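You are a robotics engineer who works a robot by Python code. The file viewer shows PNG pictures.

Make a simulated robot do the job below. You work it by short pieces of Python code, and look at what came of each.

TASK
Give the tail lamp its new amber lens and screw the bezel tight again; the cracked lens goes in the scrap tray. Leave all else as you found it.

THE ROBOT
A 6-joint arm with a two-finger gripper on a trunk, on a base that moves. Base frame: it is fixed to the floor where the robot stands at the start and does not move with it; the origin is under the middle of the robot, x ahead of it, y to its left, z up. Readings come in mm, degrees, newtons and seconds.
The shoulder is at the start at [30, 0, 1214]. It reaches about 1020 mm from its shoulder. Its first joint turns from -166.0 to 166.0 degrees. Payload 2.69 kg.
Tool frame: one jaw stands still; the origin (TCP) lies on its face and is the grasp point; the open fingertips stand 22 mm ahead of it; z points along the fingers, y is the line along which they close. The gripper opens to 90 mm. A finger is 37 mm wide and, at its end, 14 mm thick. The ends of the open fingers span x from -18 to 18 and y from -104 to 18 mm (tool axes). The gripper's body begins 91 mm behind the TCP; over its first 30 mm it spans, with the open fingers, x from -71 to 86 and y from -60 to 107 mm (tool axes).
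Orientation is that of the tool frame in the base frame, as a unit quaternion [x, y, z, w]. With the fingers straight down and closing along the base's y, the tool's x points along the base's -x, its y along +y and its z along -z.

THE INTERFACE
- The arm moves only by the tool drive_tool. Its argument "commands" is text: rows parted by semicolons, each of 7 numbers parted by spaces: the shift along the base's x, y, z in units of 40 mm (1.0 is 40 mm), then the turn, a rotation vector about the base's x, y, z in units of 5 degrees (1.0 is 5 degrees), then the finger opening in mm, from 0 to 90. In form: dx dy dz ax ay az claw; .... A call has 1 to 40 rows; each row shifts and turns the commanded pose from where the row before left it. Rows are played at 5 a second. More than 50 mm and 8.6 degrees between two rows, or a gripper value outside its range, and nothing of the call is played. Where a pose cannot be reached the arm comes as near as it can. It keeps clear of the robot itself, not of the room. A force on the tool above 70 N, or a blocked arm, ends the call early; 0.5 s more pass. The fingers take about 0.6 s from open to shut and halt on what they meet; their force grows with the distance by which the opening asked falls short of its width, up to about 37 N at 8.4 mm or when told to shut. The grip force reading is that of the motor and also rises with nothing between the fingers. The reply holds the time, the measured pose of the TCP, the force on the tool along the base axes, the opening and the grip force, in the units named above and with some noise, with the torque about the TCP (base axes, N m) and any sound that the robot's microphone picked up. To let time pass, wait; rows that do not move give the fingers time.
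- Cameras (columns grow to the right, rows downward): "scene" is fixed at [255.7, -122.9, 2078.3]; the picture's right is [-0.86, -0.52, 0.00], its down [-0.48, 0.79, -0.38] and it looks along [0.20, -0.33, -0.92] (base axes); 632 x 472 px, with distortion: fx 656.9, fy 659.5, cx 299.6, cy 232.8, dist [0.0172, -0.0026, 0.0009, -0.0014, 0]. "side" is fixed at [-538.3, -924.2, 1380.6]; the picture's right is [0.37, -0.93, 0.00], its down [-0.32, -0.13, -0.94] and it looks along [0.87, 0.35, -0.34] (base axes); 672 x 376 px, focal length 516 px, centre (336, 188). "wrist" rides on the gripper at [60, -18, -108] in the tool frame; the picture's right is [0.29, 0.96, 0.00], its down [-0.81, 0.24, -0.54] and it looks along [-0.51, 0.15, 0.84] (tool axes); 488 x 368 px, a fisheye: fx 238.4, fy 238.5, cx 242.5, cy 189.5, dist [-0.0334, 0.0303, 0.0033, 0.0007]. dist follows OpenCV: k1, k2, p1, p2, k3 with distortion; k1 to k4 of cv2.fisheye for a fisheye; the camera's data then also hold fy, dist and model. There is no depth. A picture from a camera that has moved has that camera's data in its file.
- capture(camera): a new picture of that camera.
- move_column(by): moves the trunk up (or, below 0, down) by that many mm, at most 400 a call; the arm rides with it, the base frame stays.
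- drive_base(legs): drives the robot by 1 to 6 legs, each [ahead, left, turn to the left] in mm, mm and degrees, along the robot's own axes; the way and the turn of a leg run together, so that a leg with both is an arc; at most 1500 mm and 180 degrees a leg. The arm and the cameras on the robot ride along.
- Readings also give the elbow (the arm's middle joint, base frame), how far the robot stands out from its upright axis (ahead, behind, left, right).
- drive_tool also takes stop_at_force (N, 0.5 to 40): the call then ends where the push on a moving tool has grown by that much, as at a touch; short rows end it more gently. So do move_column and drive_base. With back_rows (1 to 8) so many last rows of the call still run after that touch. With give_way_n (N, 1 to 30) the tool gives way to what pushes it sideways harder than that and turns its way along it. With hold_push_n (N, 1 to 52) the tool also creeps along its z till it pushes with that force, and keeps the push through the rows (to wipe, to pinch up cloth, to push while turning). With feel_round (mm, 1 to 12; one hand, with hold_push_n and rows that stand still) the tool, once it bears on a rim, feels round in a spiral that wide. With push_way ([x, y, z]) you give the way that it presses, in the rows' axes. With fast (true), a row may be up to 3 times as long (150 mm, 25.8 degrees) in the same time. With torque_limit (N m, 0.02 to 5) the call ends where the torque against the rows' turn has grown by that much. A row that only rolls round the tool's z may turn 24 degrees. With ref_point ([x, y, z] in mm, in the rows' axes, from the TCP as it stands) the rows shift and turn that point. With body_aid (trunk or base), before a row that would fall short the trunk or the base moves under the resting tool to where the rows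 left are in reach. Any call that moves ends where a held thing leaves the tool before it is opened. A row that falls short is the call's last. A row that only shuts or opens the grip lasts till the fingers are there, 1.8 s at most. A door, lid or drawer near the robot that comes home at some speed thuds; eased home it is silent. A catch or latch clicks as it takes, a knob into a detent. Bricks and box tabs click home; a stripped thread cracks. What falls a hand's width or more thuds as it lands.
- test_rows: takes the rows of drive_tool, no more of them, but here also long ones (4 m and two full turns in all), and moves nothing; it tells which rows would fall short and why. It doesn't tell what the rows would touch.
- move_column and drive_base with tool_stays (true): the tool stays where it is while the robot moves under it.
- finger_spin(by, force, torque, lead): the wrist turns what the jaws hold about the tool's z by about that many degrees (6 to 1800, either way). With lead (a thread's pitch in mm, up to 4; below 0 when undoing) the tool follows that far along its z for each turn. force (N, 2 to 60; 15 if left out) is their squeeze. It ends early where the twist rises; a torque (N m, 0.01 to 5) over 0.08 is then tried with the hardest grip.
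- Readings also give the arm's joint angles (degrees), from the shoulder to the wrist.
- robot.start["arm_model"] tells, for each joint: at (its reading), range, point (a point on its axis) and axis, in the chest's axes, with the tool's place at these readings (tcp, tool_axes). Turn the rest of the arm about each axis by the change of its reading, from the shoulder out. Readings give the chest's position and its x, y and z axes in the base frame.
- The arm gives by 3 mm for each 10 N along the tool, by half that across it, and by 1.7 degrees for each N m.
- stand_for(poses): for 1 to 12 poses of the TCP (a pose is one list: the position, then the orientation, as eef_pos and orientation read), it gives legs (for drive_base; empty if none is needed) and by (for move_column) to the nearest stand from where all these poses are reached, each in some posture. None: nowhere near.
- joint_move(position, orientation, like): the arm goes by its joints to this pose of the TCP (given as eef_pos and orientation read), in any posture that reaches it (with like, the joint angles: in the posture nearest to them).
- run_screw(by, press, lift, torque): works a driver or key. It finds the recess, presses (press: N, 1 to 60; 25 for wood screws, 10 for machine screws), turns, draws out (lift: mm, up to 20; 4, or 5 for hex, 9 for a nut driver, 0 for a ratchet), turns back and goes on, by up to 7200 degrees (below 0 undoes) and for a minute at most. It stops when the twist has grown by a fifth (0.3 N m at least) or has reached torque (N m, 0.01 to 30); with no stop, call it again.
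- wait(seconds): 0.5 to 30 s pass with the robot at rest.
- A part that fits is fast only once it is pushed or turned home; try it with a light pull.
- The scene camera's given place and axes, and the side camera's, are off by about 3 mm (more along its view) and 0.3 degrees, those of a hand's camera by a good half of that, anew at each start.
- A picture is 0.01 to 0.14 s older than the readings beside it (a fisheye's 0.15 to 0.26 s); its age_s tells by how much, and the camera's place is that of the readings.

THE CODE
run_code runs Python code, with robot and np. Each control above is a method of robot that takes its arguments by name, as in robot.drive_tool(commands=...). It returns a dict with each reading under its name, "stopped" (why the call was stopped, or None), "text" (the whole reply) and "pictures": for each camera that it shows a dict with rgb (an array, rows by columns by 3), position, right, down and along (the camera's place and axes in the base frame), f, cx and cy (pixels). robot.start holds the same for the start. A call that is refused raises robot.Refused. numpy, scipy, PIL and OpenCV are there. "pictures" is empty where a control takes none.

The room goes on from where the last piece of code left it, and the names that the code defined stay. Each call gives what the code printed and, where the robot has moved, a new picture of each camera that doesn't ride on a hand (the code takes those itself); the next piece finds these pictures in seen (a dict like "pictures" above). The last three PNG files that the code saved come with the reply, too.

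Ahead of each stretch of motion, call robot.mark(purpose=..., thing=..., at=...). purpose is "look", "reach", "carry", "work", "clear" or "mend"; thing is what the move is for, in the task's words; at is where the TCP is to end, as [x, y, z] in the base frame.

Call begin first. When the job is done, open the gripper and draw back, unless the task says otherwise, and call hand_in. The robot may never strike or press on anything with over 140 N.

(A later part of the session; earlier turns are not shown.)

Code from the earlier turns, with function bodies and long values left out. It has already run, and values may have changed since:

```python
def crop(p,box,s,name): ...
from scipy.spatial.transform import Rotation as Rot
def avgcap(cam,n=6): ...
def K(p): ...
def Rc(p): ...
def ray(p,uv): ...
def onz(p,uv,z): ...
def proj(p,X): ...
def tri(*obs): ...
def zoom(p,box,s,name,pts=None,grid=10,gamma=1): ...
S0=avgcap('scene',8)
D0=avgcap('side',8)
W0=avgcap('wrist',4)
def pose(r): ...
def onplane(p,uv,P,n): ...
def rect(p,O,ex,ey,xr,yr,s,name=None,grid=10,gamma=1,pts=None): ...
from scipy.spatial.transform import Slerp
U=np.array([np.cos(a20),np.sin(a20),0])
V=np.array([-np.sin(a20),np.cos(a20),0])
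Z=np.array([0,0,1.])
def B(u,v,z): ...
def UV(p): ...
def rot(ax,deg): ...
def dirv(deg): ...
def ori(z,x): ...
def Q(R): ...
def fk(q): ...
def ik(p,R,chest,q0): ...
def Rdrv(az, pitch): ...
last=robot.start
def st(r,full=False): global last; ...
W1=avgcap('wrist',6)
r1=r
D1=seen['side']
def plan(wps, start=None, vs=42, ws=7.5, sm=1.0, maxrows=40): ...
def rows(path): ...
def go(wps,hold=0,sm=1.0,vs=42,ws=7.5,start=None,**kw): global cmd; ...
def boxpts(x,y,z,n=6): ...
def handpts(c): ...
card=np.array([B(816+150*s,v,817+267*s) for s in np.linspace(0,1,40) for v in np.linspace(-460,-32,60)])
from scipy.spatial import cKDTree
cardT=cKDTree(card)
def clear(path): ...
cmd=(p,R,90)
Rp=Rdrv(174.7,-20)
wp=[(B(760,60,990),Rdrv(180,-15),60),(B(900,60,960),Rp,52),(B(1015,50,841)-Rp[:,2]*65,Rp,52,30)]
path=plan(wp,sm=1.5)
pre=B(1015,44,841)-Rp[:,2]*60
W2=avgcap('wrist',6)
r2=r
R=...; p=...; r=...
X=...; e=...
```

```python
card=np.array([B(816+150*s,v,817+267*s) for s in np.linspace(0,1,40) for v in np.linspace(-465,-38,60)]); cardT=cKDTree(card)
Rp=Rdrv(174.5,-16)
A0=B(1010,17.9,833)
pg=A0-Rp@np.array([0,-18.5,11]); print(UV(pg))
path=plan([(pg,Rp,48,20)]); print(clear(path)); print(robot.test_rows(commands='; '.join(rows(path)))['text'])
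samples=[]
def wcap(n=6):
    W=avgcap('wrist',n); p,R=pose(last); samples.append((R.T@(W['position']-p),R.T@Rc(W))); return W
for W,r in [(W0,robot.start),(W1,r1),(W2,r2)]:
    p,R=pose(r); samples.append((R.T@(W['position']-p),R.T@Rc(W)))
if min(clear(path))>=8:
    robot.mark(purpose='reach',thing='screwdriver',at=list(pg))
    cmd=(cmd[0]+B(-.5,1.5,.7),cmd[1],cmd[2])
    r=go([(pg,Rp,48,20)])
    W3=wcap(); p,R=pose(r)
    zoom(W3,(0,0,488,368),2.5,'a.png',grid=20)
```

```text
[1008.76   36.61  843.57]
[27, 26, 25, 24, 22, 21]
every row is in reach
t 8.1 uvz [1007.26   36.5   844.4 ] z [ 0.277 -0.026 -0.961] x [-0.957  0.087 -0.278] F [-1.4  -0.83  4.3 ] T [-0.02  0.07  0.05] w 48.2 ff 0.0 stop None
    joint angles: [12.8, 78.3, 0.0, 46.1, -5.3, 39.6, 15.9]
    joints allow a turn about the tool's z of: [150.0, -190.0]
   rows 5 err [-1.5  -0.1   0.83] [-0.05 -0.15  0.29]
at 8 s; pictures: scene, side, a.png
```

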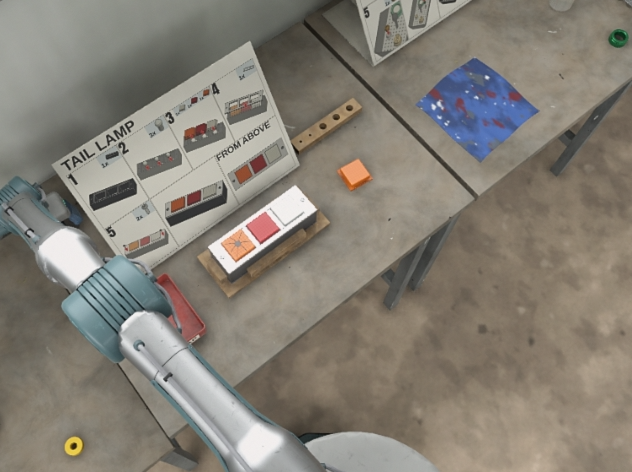

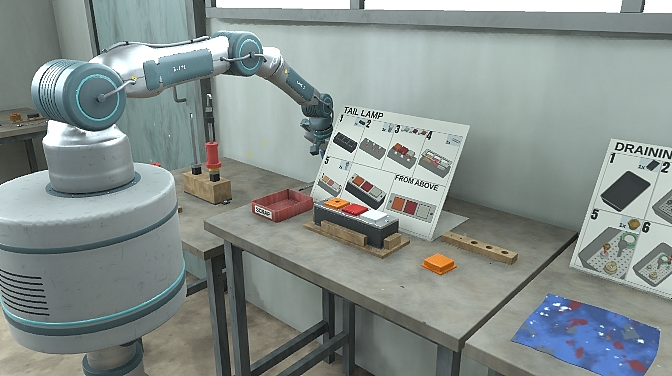

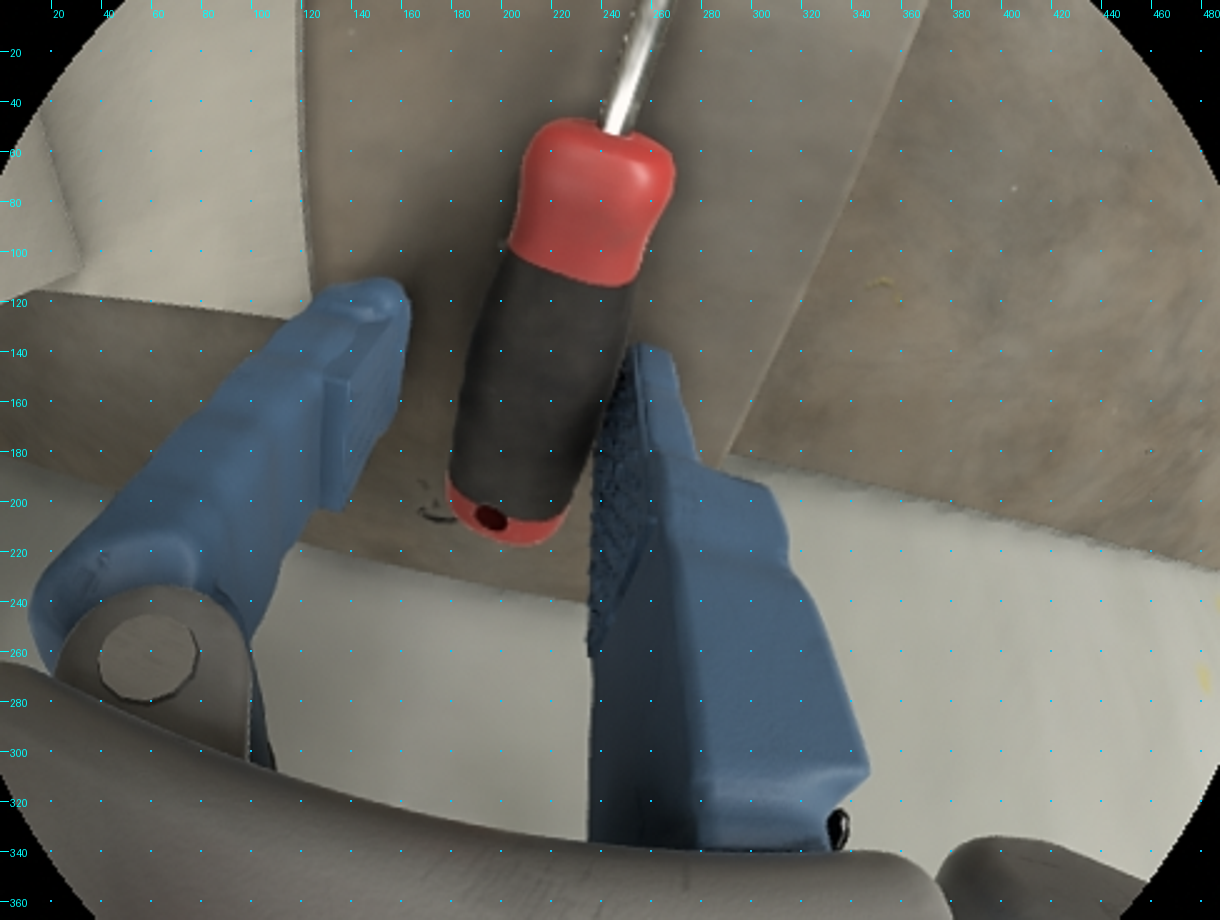

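```python
r3=last
for n,a,b in [('speck',(155.5,11.8),(139.7,12.3)),('hole',(195.7,155.5),(195.8,206.3)),('mark2',(185,164.3),(181.5,207))]:
    X,e=tri((W2,a),(W3,b)); print(n,UV(X),e)
r=go([(cmd[0]+Z*1.2,None,0)],sm=0,hold=3)
W4=wcap(); r4=r
zoom(W4,(0,0,488,368),2.5,'a.png',grid=20)
rect(W3,B(0,0,835),-V,-U,(-80,40),(-1080,-900),6,'b.png')
rect(W4,B(0,0,835),-V,-U,(-80,40),(-1080,-900),6,'c.png')
print([s[0].round(1) for s in samples])
```

```text
speck [937.06 -39.91 797.  ] [0.1, 0.1]
hole [1036.62   13.14  846.3 ] [0.4, 0.4]
mark2 [1086.23   -4.46  813.7 ] [0.3, 0.3]
t 9.0 uvz [1007.99   36.56  844.4 ] z [ 0.269 -0.024 -0.963] x [-0.958  0.095 -0.27 ] F [-1.98  0.77  3.2 ] T [0.02 0.02 0.  ] w 32.2 ff 37.0 stop None
    mean force: [-1.79, 0.77, 2.43]
    joint angles: [12.8, 78.9, 0.0, 44.8, -5.2, 40.9, 16.2]
    joints allow a turn about the tool's z of: [150.0, -190.0]
   rows 4 err [-0.77 -0.05 -0.37] [ 0.18  0.34 -0.14]
[array([  58.4,  -17. , -109.6]), array([  59.1,  -17.9, -109.3]), array([  59.5,  -17.4, -108.8]), array([  60.1,  -17.5, -109.4]), array([  59.3,  -19.1, -109.8])]
at 9 s; pictures: scene, side, a.png, b.png, c.png
```

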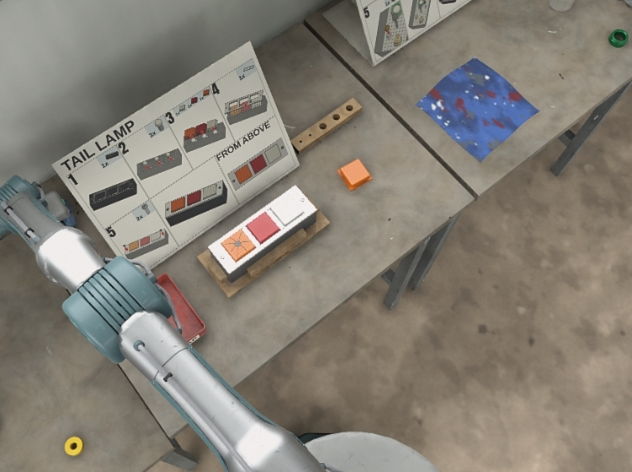

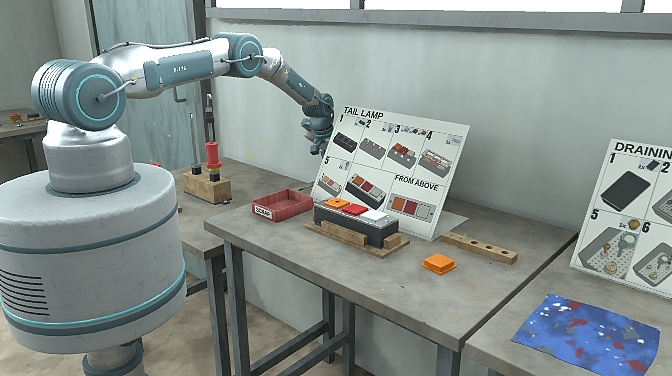

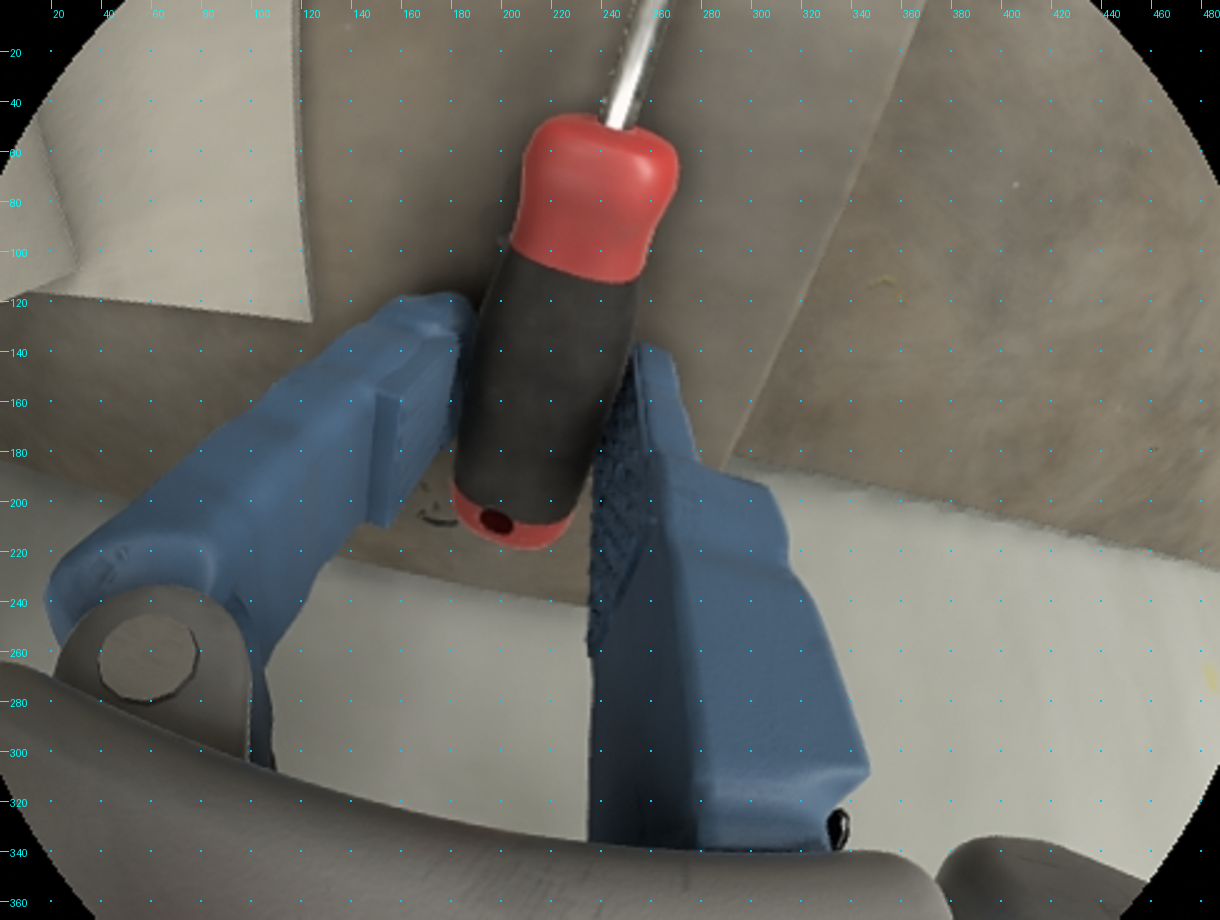

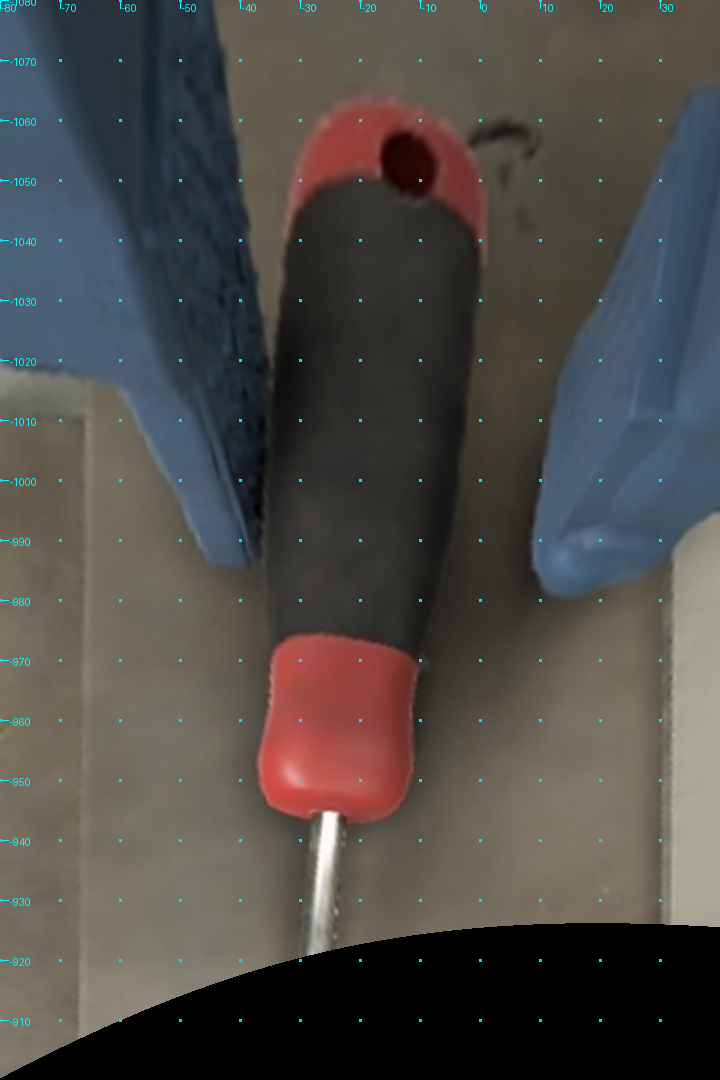

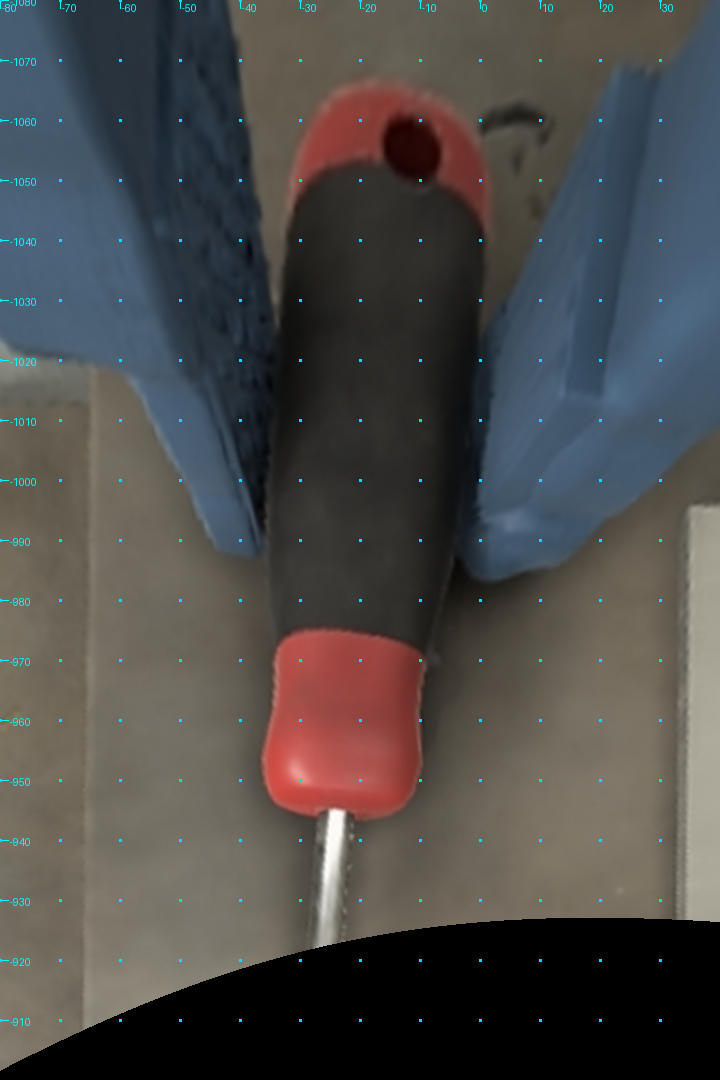

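```python
pick_p,pick_R=cmd[0].copy(),cmd[1].copy()
Rq=Rdrv(0,-15.7)
Aq=B(568,-590,833)
pq=Aq-Rq@np.array([0,-16.5,11]); pq[2]=844.6
wp=[(pick_p+B(-12,10,50),Rp,0,25),(B(880,62,965),Rp),(B(720,50,1000),Rdrv(160,-16)),(B(575,-330,990),Rdrv(60,-16)),(pq+B(0,10,90),Rdrv(4,-16)),(pq+Z*10,Rq,0,25)]
path=plan(wp,sm=1.2); print(len(path),clear(path)); rs=rows(path)
print(robot.test_rows(commands='; '.join(rs[:40]))['text'])
tips=[UV(p+R@(Rp.T@(B(843,33,830)-pick_p))).round(0).tolist() for p,R,c in path]; print(tips)
```

```text
37 [21, 22, 25, 27, 27, 30, 38, 41, 67, 105, 145, 163, 160, 161, 151, 139, 142, 148, 156, 163, 160, 160, 162, 166, 171, 171, 171, 176, 199, 222, 222, 223, 222, 213, 204, 198, 197]
every row is in reach
[[843.0, 33.0, 830.0], [842.0, 33.0, 832.0], [838.0, 37.0, 849.0], [831.0, 41.0, 872.0], [807.0, 46.0, 894.0], [772.0, 51.0, 916.0], [736.0, 56.0, 937.0], [698.0, 61.0, 953.0], [658.0, 69.0, 963.0], [619.0, 76.0, 971.0], [581.0, 84.0, 980.0], [558.0, 84.0, 985.0], [553.0, 77.0, 984.0], [552.0, 67.0, 983.0], [554.0, 57.0, 983.0], [558.0, 44.0, 982.0], [563.0, 30.0, 981.0], [571.0, 13.0, 980.0], [579.0, -6.0, 980.0], [589.0, -28.0, 979.0], [599.0, -52.0, 978.0], [610.0, -79.0, 977.0], [621.0, -109.0, 977.0], [631.0, -142.0, 976.0], [642.0, -179.0, 974.0], [659.0, -222.0, 968.0], [676.0, -270.0, 961.0], [692.0, -320.0, 953.0], [705.0, -371.0, 946.0], [716.0, -425.0, 938.0], [725.0, -480.0, 931.0], [732.0, -534.0, 923.0], [734.0, -567.0, 908.0], [735.0, -575.0, 884.0], [735.0, -582.0, 860.0], [736.0, -586.0, 843.0], [736.0, -587.0, 841.0]]
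at 9 s; pictures: scene, side
```

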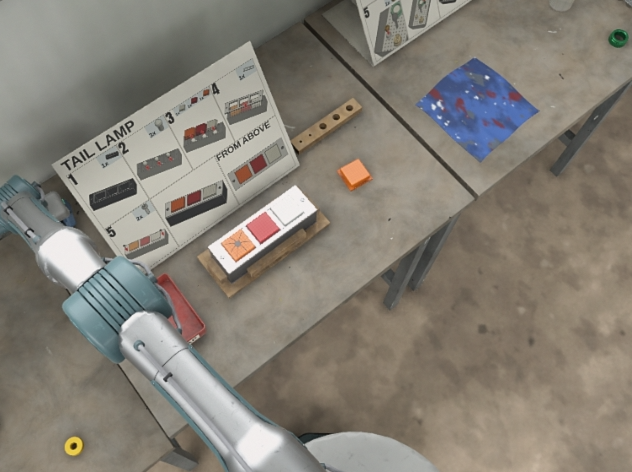

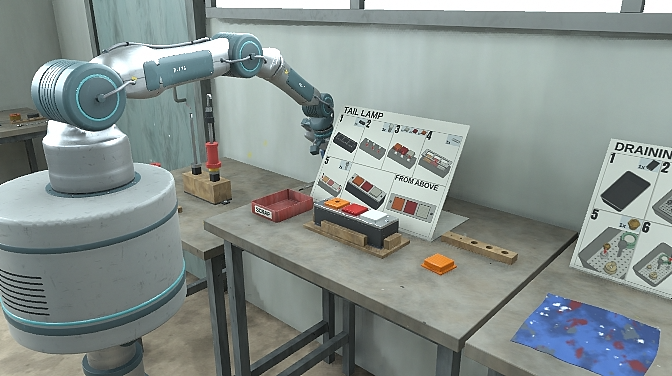

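```python
robot.mark(purpose='carry',thing='screwdriver',at=list(pq))
r=go(wp,sm=1.2)
W5=wcap(); r5=r; D5=avgcap('side',6); S5=avgcap('scene',6)
zoom(W5,(0,0,488,368),2.5,'a.png',grid=20)
zoom(D5,(350,200,510,340),7,'b.png')
```

```text
t 16.6 uvz [ 568.63 -606.81  855.8 ] z [-0.273 -0.004 -0.962] x [ 0.962  0.002 -0.273] F [ 0.28  0.1  -0.7 ] T [-0.02  0.05 -0.01] w 32.2 ff 36.8 stop None
    joint angles: [72.4, 70.5, 0.0, 61.9, -15.0, 57.9, 136.5]
    joints allow a turn about the tool's z of: [30.0, -300.0]
   rows 36 err [-2.34 -0.31  1.2 ] [-0.2   0.13  0.15]
at 17 s; pictures: scene, side, a.png, b.png
```

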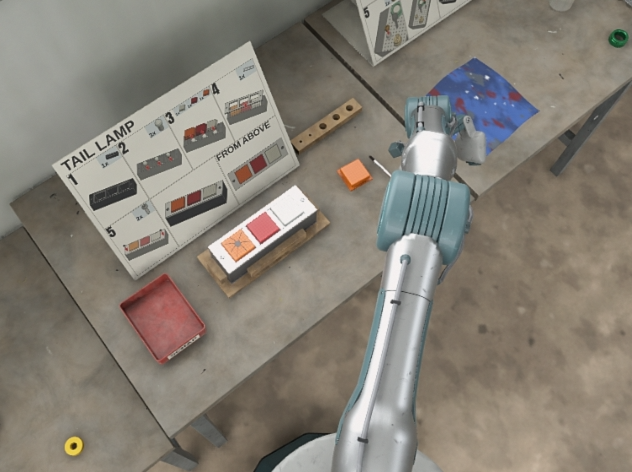

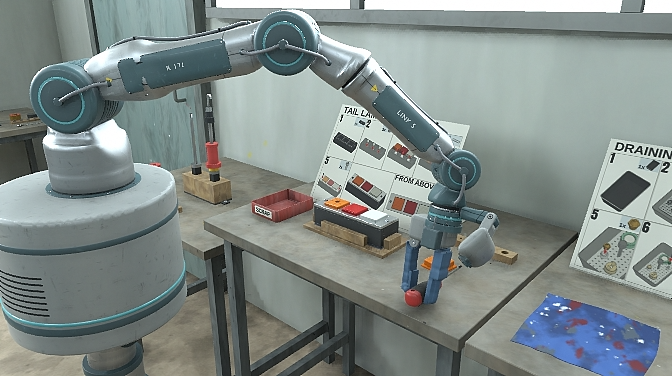

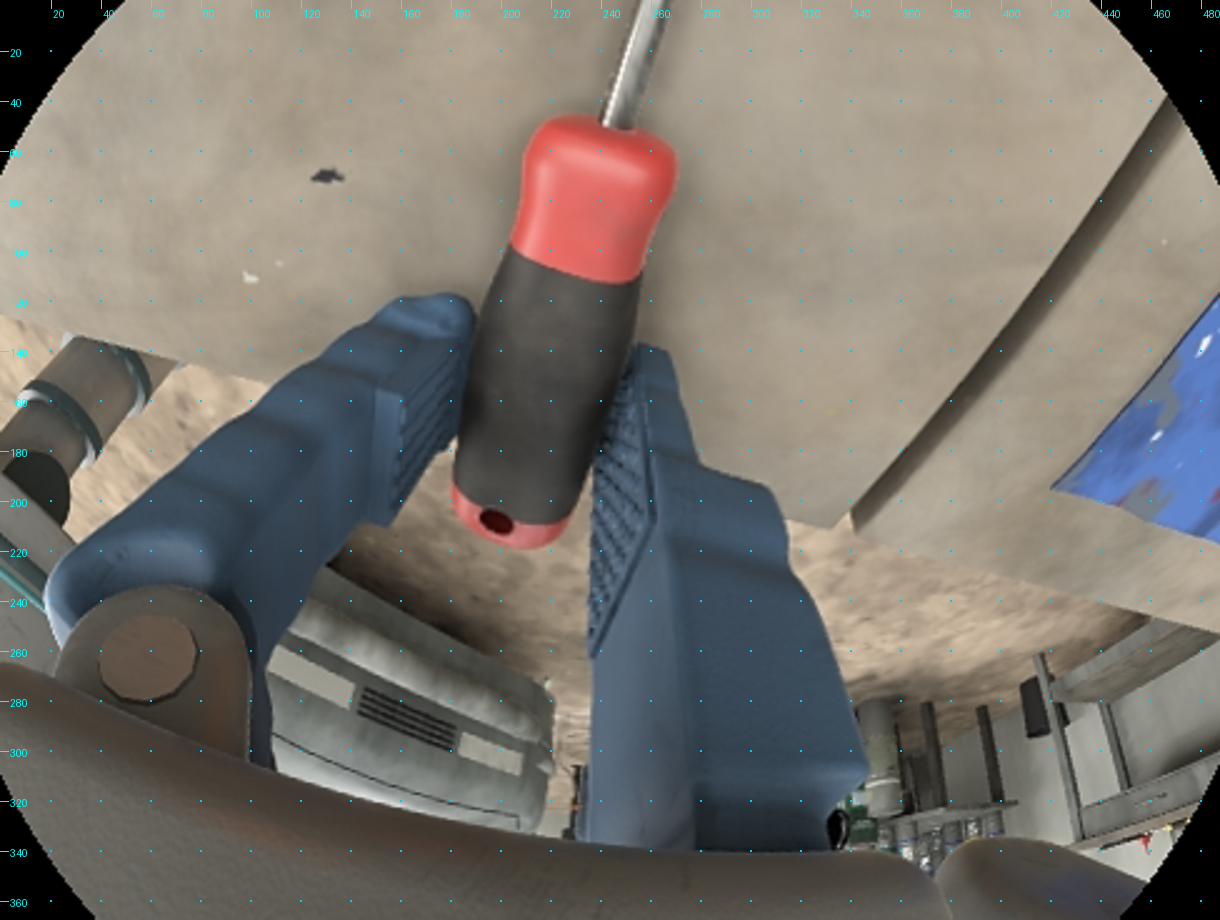

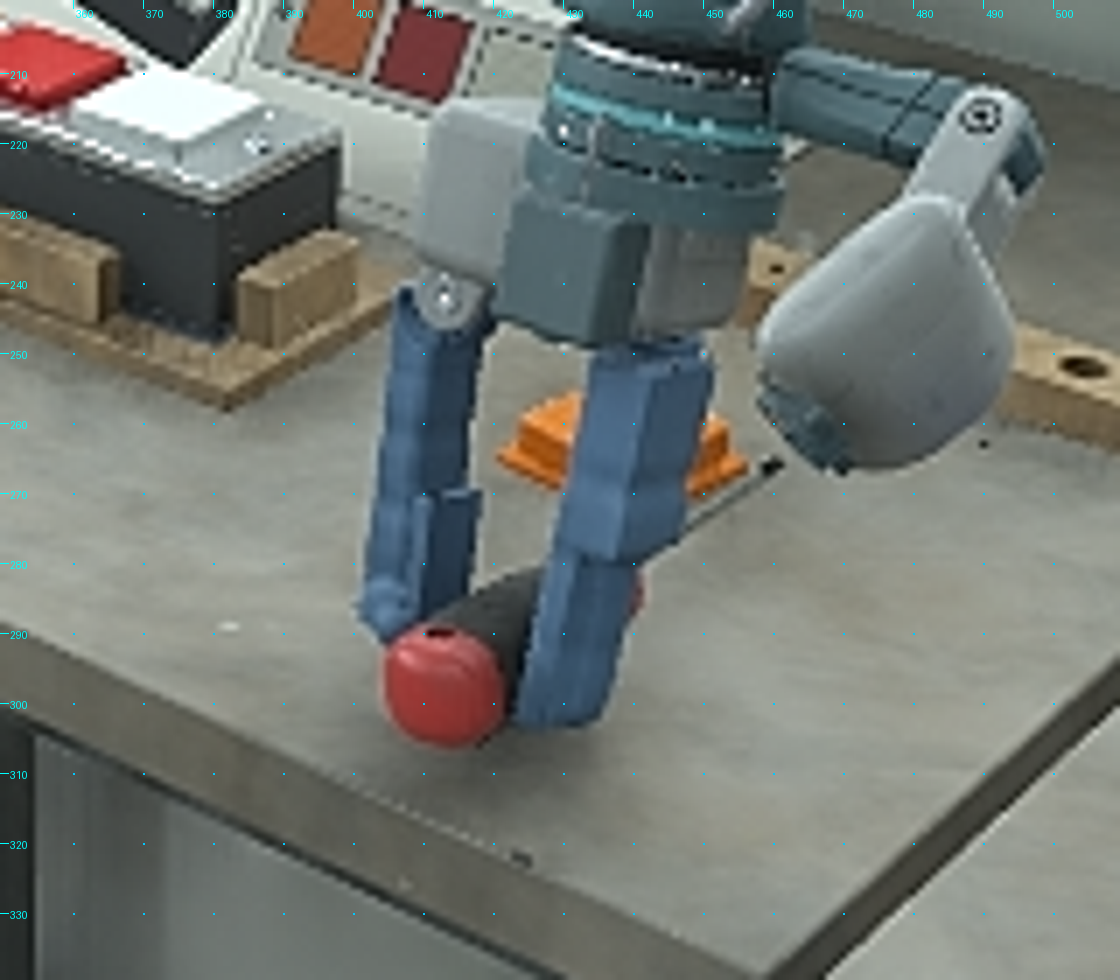

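```python
print('edge',UV(onz(W5,(60,142),817)),UV(onz(W5,(325,209.5),817)))
X,e=tri((W5,(130.3,69.8)),(W1,(97.7,52.6))); print('speck',UV(X),e)
X,e=tri((S5,(369.5,155.5)),(D5,(461.3,265))); print('tip',UV(X),e)
r=go([(cmd[0]-Z*14,None,0,2.5)],sm=0,stop_at_force=3)
```

```text
edge [ 522.71 -452.54  817.  ] [ 522.19 -693.47  817.  ]
speck [ 597.91 -528.47  819.4 ] [1.7, 1.7]
tip [ 732.03 -585.01  833.5 ] [3.8, 3.8]
t 18.3 uvz [ 570.11 -607.66  845.6 ] z [-0.273 -0.004 -0.962] x [ 0.962  0.002 -0.273] F [-0.25 -0.2  -0.3 ] T [-0.04  0.04  0.01] w 32.2 ff 36.9 stop stopped in row 6: the force on the tool changed by as much as was asked; the commanded pose now lies on the row's line, as far along as the tool got
    joint angles: [72.4, 71.8, 0.0, 61.0, -15.0, 57.6, 136.6]
    joints allow a turn about the tool's z of: [30.0, -300.0]
    stopped in row 6: the force on the tool changed by as much as was asked; the commanded pose now lies on the row's line, as far along as the tool got
   rows 6 err [-0.86 -1.16  5.  ] [-0.2   0.13  0.15]
at 18 s; pictures: scene, side
```

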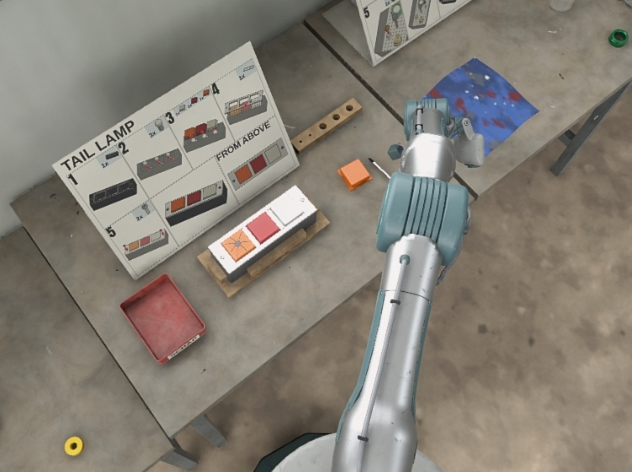

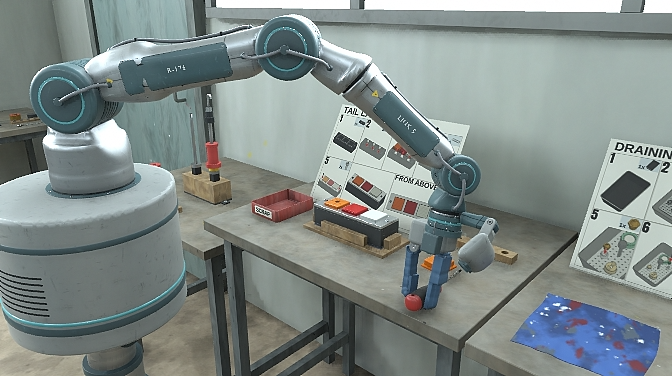

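```python
place_p,place_R=cmd[0].copy(),Rq.copy()
cmd=(B(570.3,-607,845.2),Rq,0)
Rh=Rdrv(0,90)
wp=[(B(570.3,-610.5,848),Rq,50,2),(B(566,-611,855),Rdrv(0,20),50),(B(561,-611,854),Rdrv(0,65),50),(B(559,-611,845),Rh,50)]
print(robot.test_rows(commands='; '.join(rows(plan(wp))))['text'])
robot.mark(purpose='reach',thing='screwdriver',at=list(wp[-1][0]))
r=go([(cmd[0],None,50)],sm=0)
r=go(wp)
W6=wcap(); r6=r; D6=avgcap('side',6); S6=avgcap('scene',6)
zoom(W6,(0,0,488,368),2.5,'a.png',grid=20)
zoom(D6,(320,230,490,370),7,'b.png')
rect(W6,B(0,0,834),-V,-U,(540,650),(-760,-500),4.5,'c.png')
```

```text
every row is in reach
t 19.0 uvz [ 570.26 -607.18  845.7 ] z [-0.275 -0.003 -0.961] x [ 0.961  0.002 -0.275] F [-0.08  0.5  -0.3 ] T [-0.01  0.03  0.01] w 50.1 ff 0.0 stop None
    mean force: [0.22, -0.13, -0.44]
    joint angles: [72.3, 71.8, 0.0, 61.0, -15.1, 57.6, 136.6]
    joints allow a turn about the tool's z of: [30.0, -300.0]
   rows 1 err [-0.04 -0.18  0.5 ] [-0.11  0.26  0.14]
t 23.6 uvz [ 558.9  -610.46  843.5 ] z [ 1.    -0.003 -0.001] x [0.001 0.003 1.   ] F [-0.08  0.5  -0.3 ] T [-0.01 -0.03  0.02] w 50.1 ff 0.1 stop None
    joint angles: [98.4, 88.3, 0.0, 72.0, 100.9, 86.1, 19.0]
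    joints allow a turn about the tool's z of: [150.0, -190.0]
   rows 19 err [-0.1   0.54 -1.5 ] [-0.17  0.05 -0.19]
at 24 s; pictures: scene, side, a.png, b.png, c.png
```

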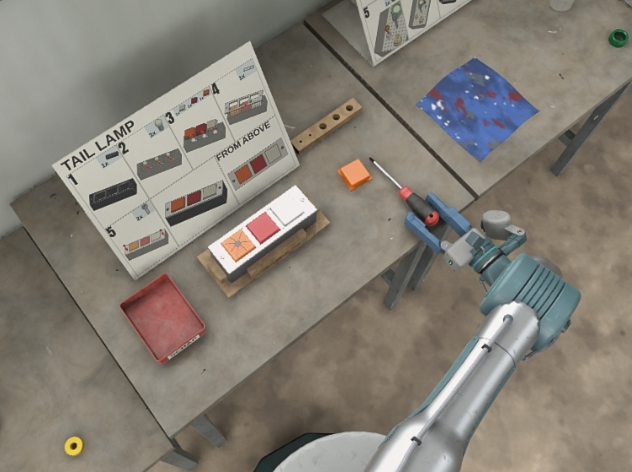

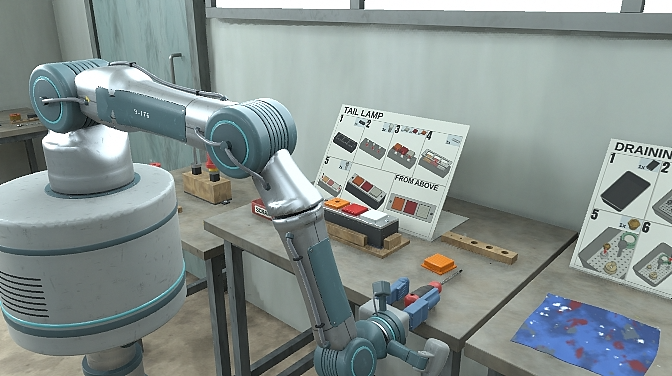

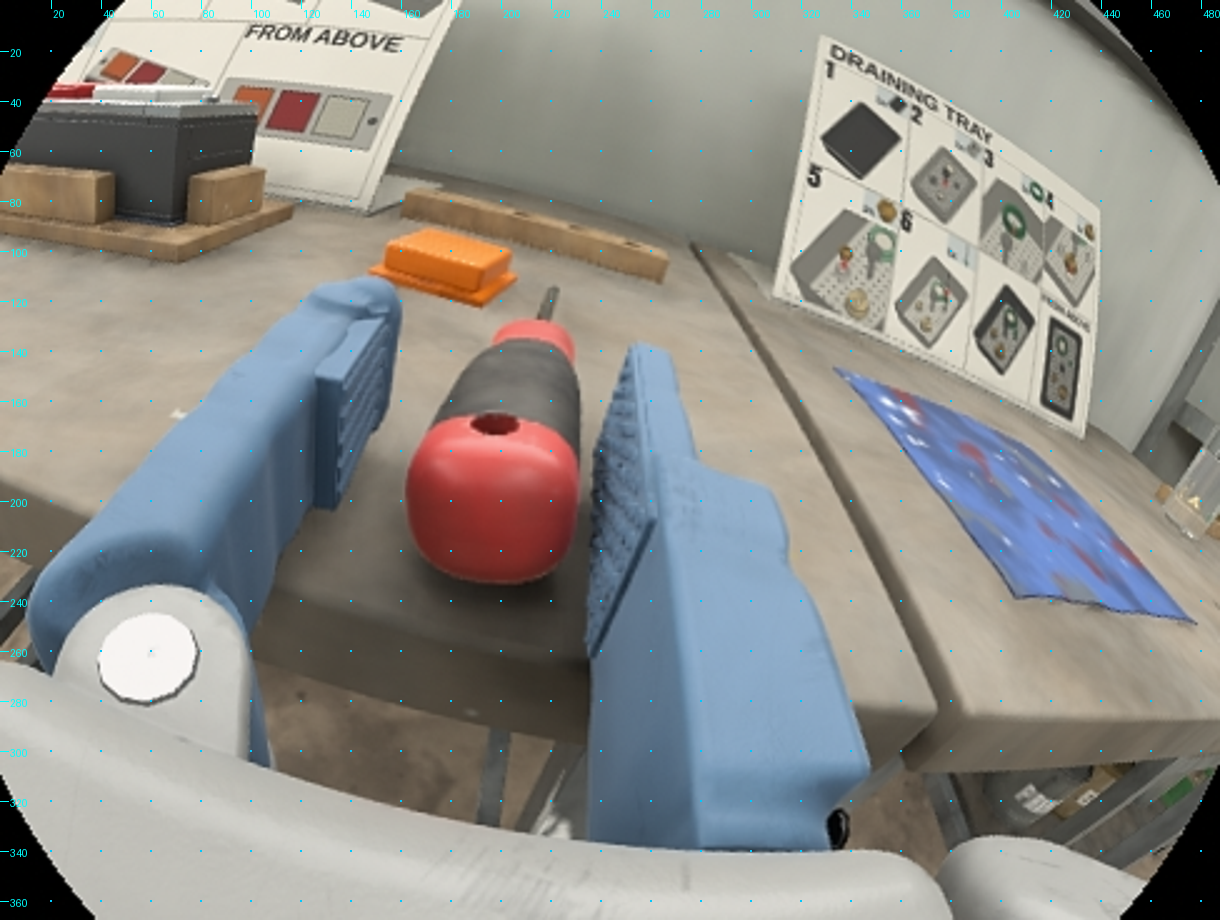

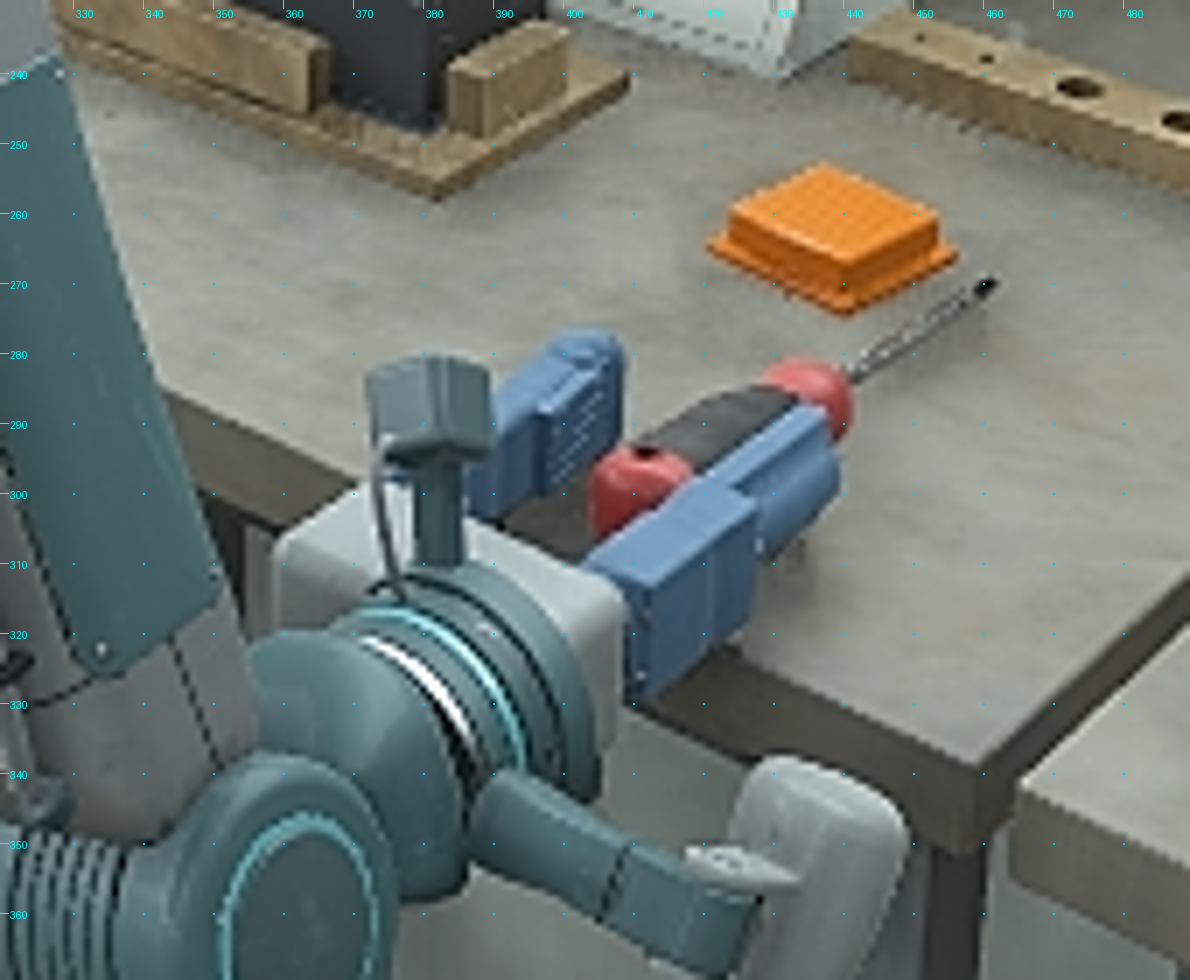

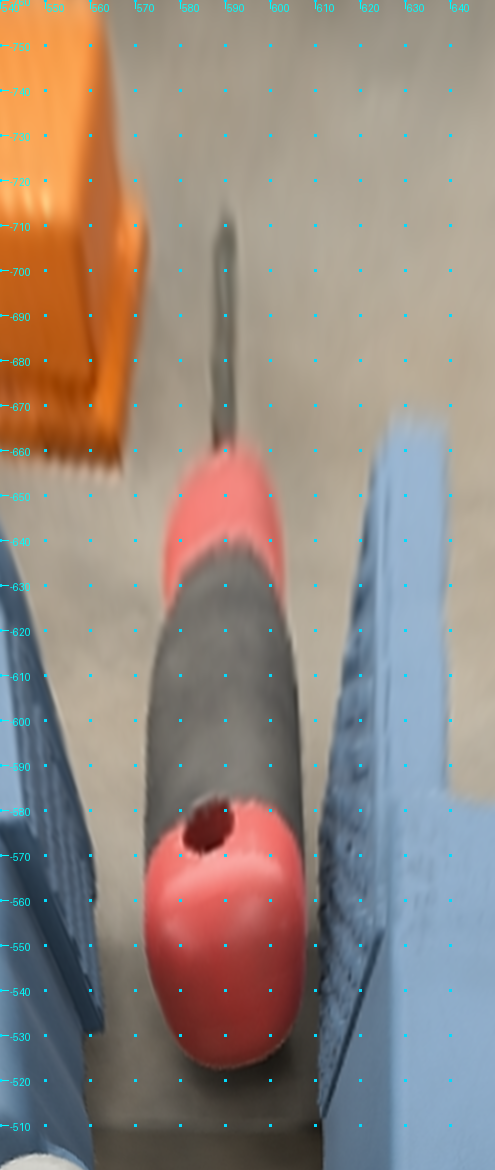

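```python
rect(D6,B(0,-587,0),U,-Z,(500,760),(-875,-790),4.6,'a.png')
rect(S6,B(0,0,830),U,-V,(490,750),(540,630),4.6,'b.png')
rect(D5,B(0,-587,0),U,-Z,(500,760),(-875,-790),4.6,'c.png')
```

```text
at 24 s; pictures: a.png, b.png, c.png
```

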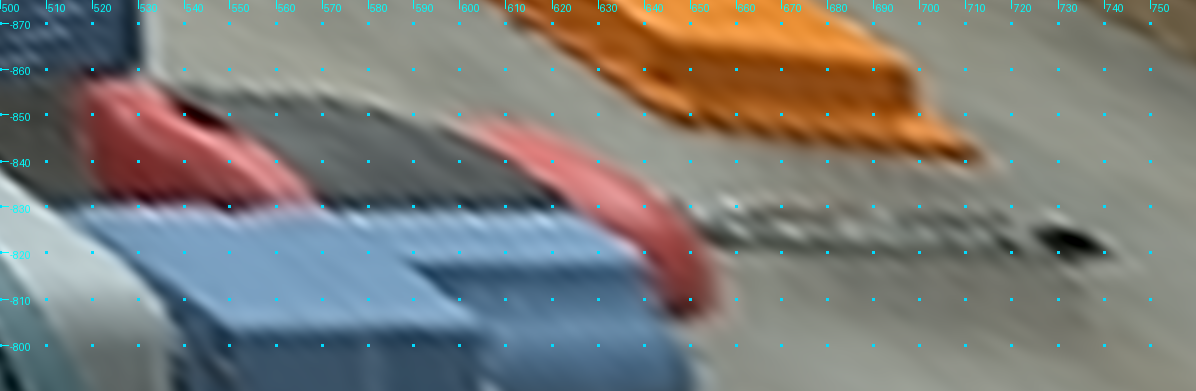

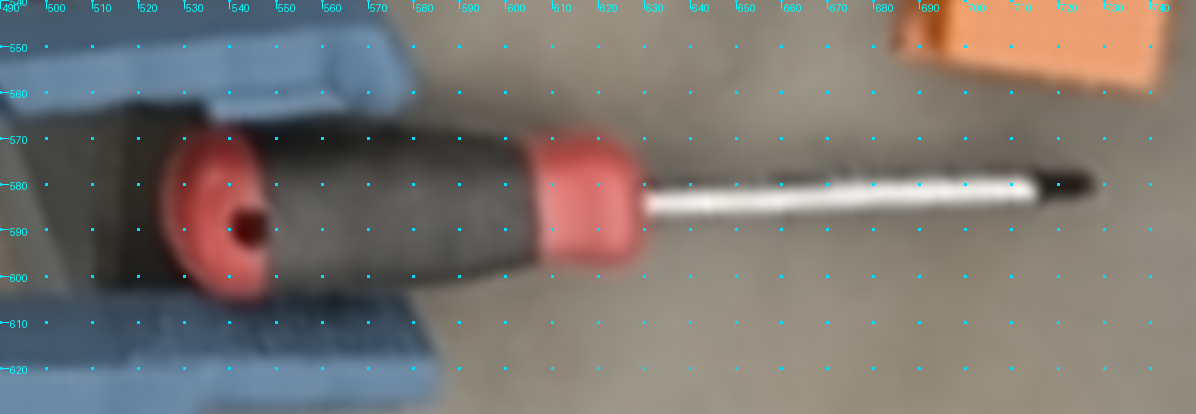

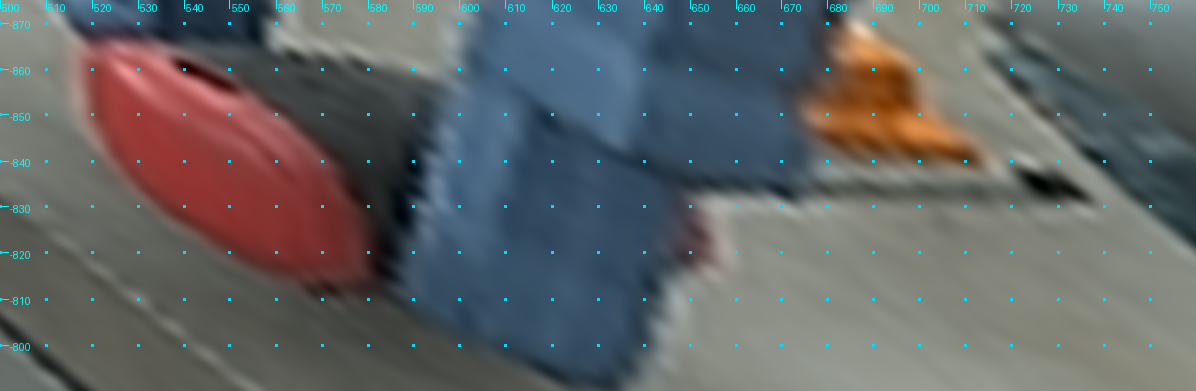

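```python
zoom(W6,(140,65,275,135),9,'a.png')
zoom(W6,(0,20,130,115),9,'b.png')
zoom(W1,(85,110,245,260),7.5,'c.png')
def blob(p,uv,rad=3,dark=True,ch=None):
    a=np.asarray(p['rgb'],float); a=a.mean(2) if ch is None else a[...,ch]
    u,v=uv
    for it in range(4):
        x0,y0=int(round(u)),int(round(v)); n=int(rad)+2
        yy,xx=np.mgrid[y0-n:y0+n+1,x0-n:x0+n+1]; sub=a[y0-n:y0+n+1,x0-n:x0+n+1]; rr=np.hypot(xx-u,yy-v)
        bg=np.median(sub[rr>rad]); w=(bg-sub) if dark else (sub-bg); w=w*(rr<=rad); w=np.clip(w-.2*w.max(),0,None)
        u,v=(w*xx).sum()/w.sum(),(w*yy).sum()/w.sum()
    return (round(float(u),2),round(float(v),2))
for n,X in [('dark',B(598,-528,817)),('white',B(555,-520,817)),('speck2',B(645.5,-300.5,817))]:
    print(n,[proj(p,X)[0].round(1) for p in (S0,D0,W0,W1,W5,W6)])
print(UV(onz(W5,(99.7,110.3),817)))
```

```text
dark [array([390.6, 216.4]), array([402.2, 287.2]), array([ 46.1, 126. ]), array([98.8, 53.8]), array([132.7,  70.5]), array([123.9, 156.4])]
white [array([401.5, 233.4]), array([386.7, 294.1]), array([ 53.4, 108.9]), array([114.5,  31.4]), array([121.8, 125.1]), array([ 85.2, 184.1])]
speck2 [array([291.8, 264.1]), array([336.1, 246.5]), array([128.3, 202.3]), array([199.4, 149.2]), array([-79.3,   3.8]), array([ -8.9, 102.6])]
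[ 563.9 -501.8  817. ]
at 24 s; pictures: a.png, b.png, c.png
```

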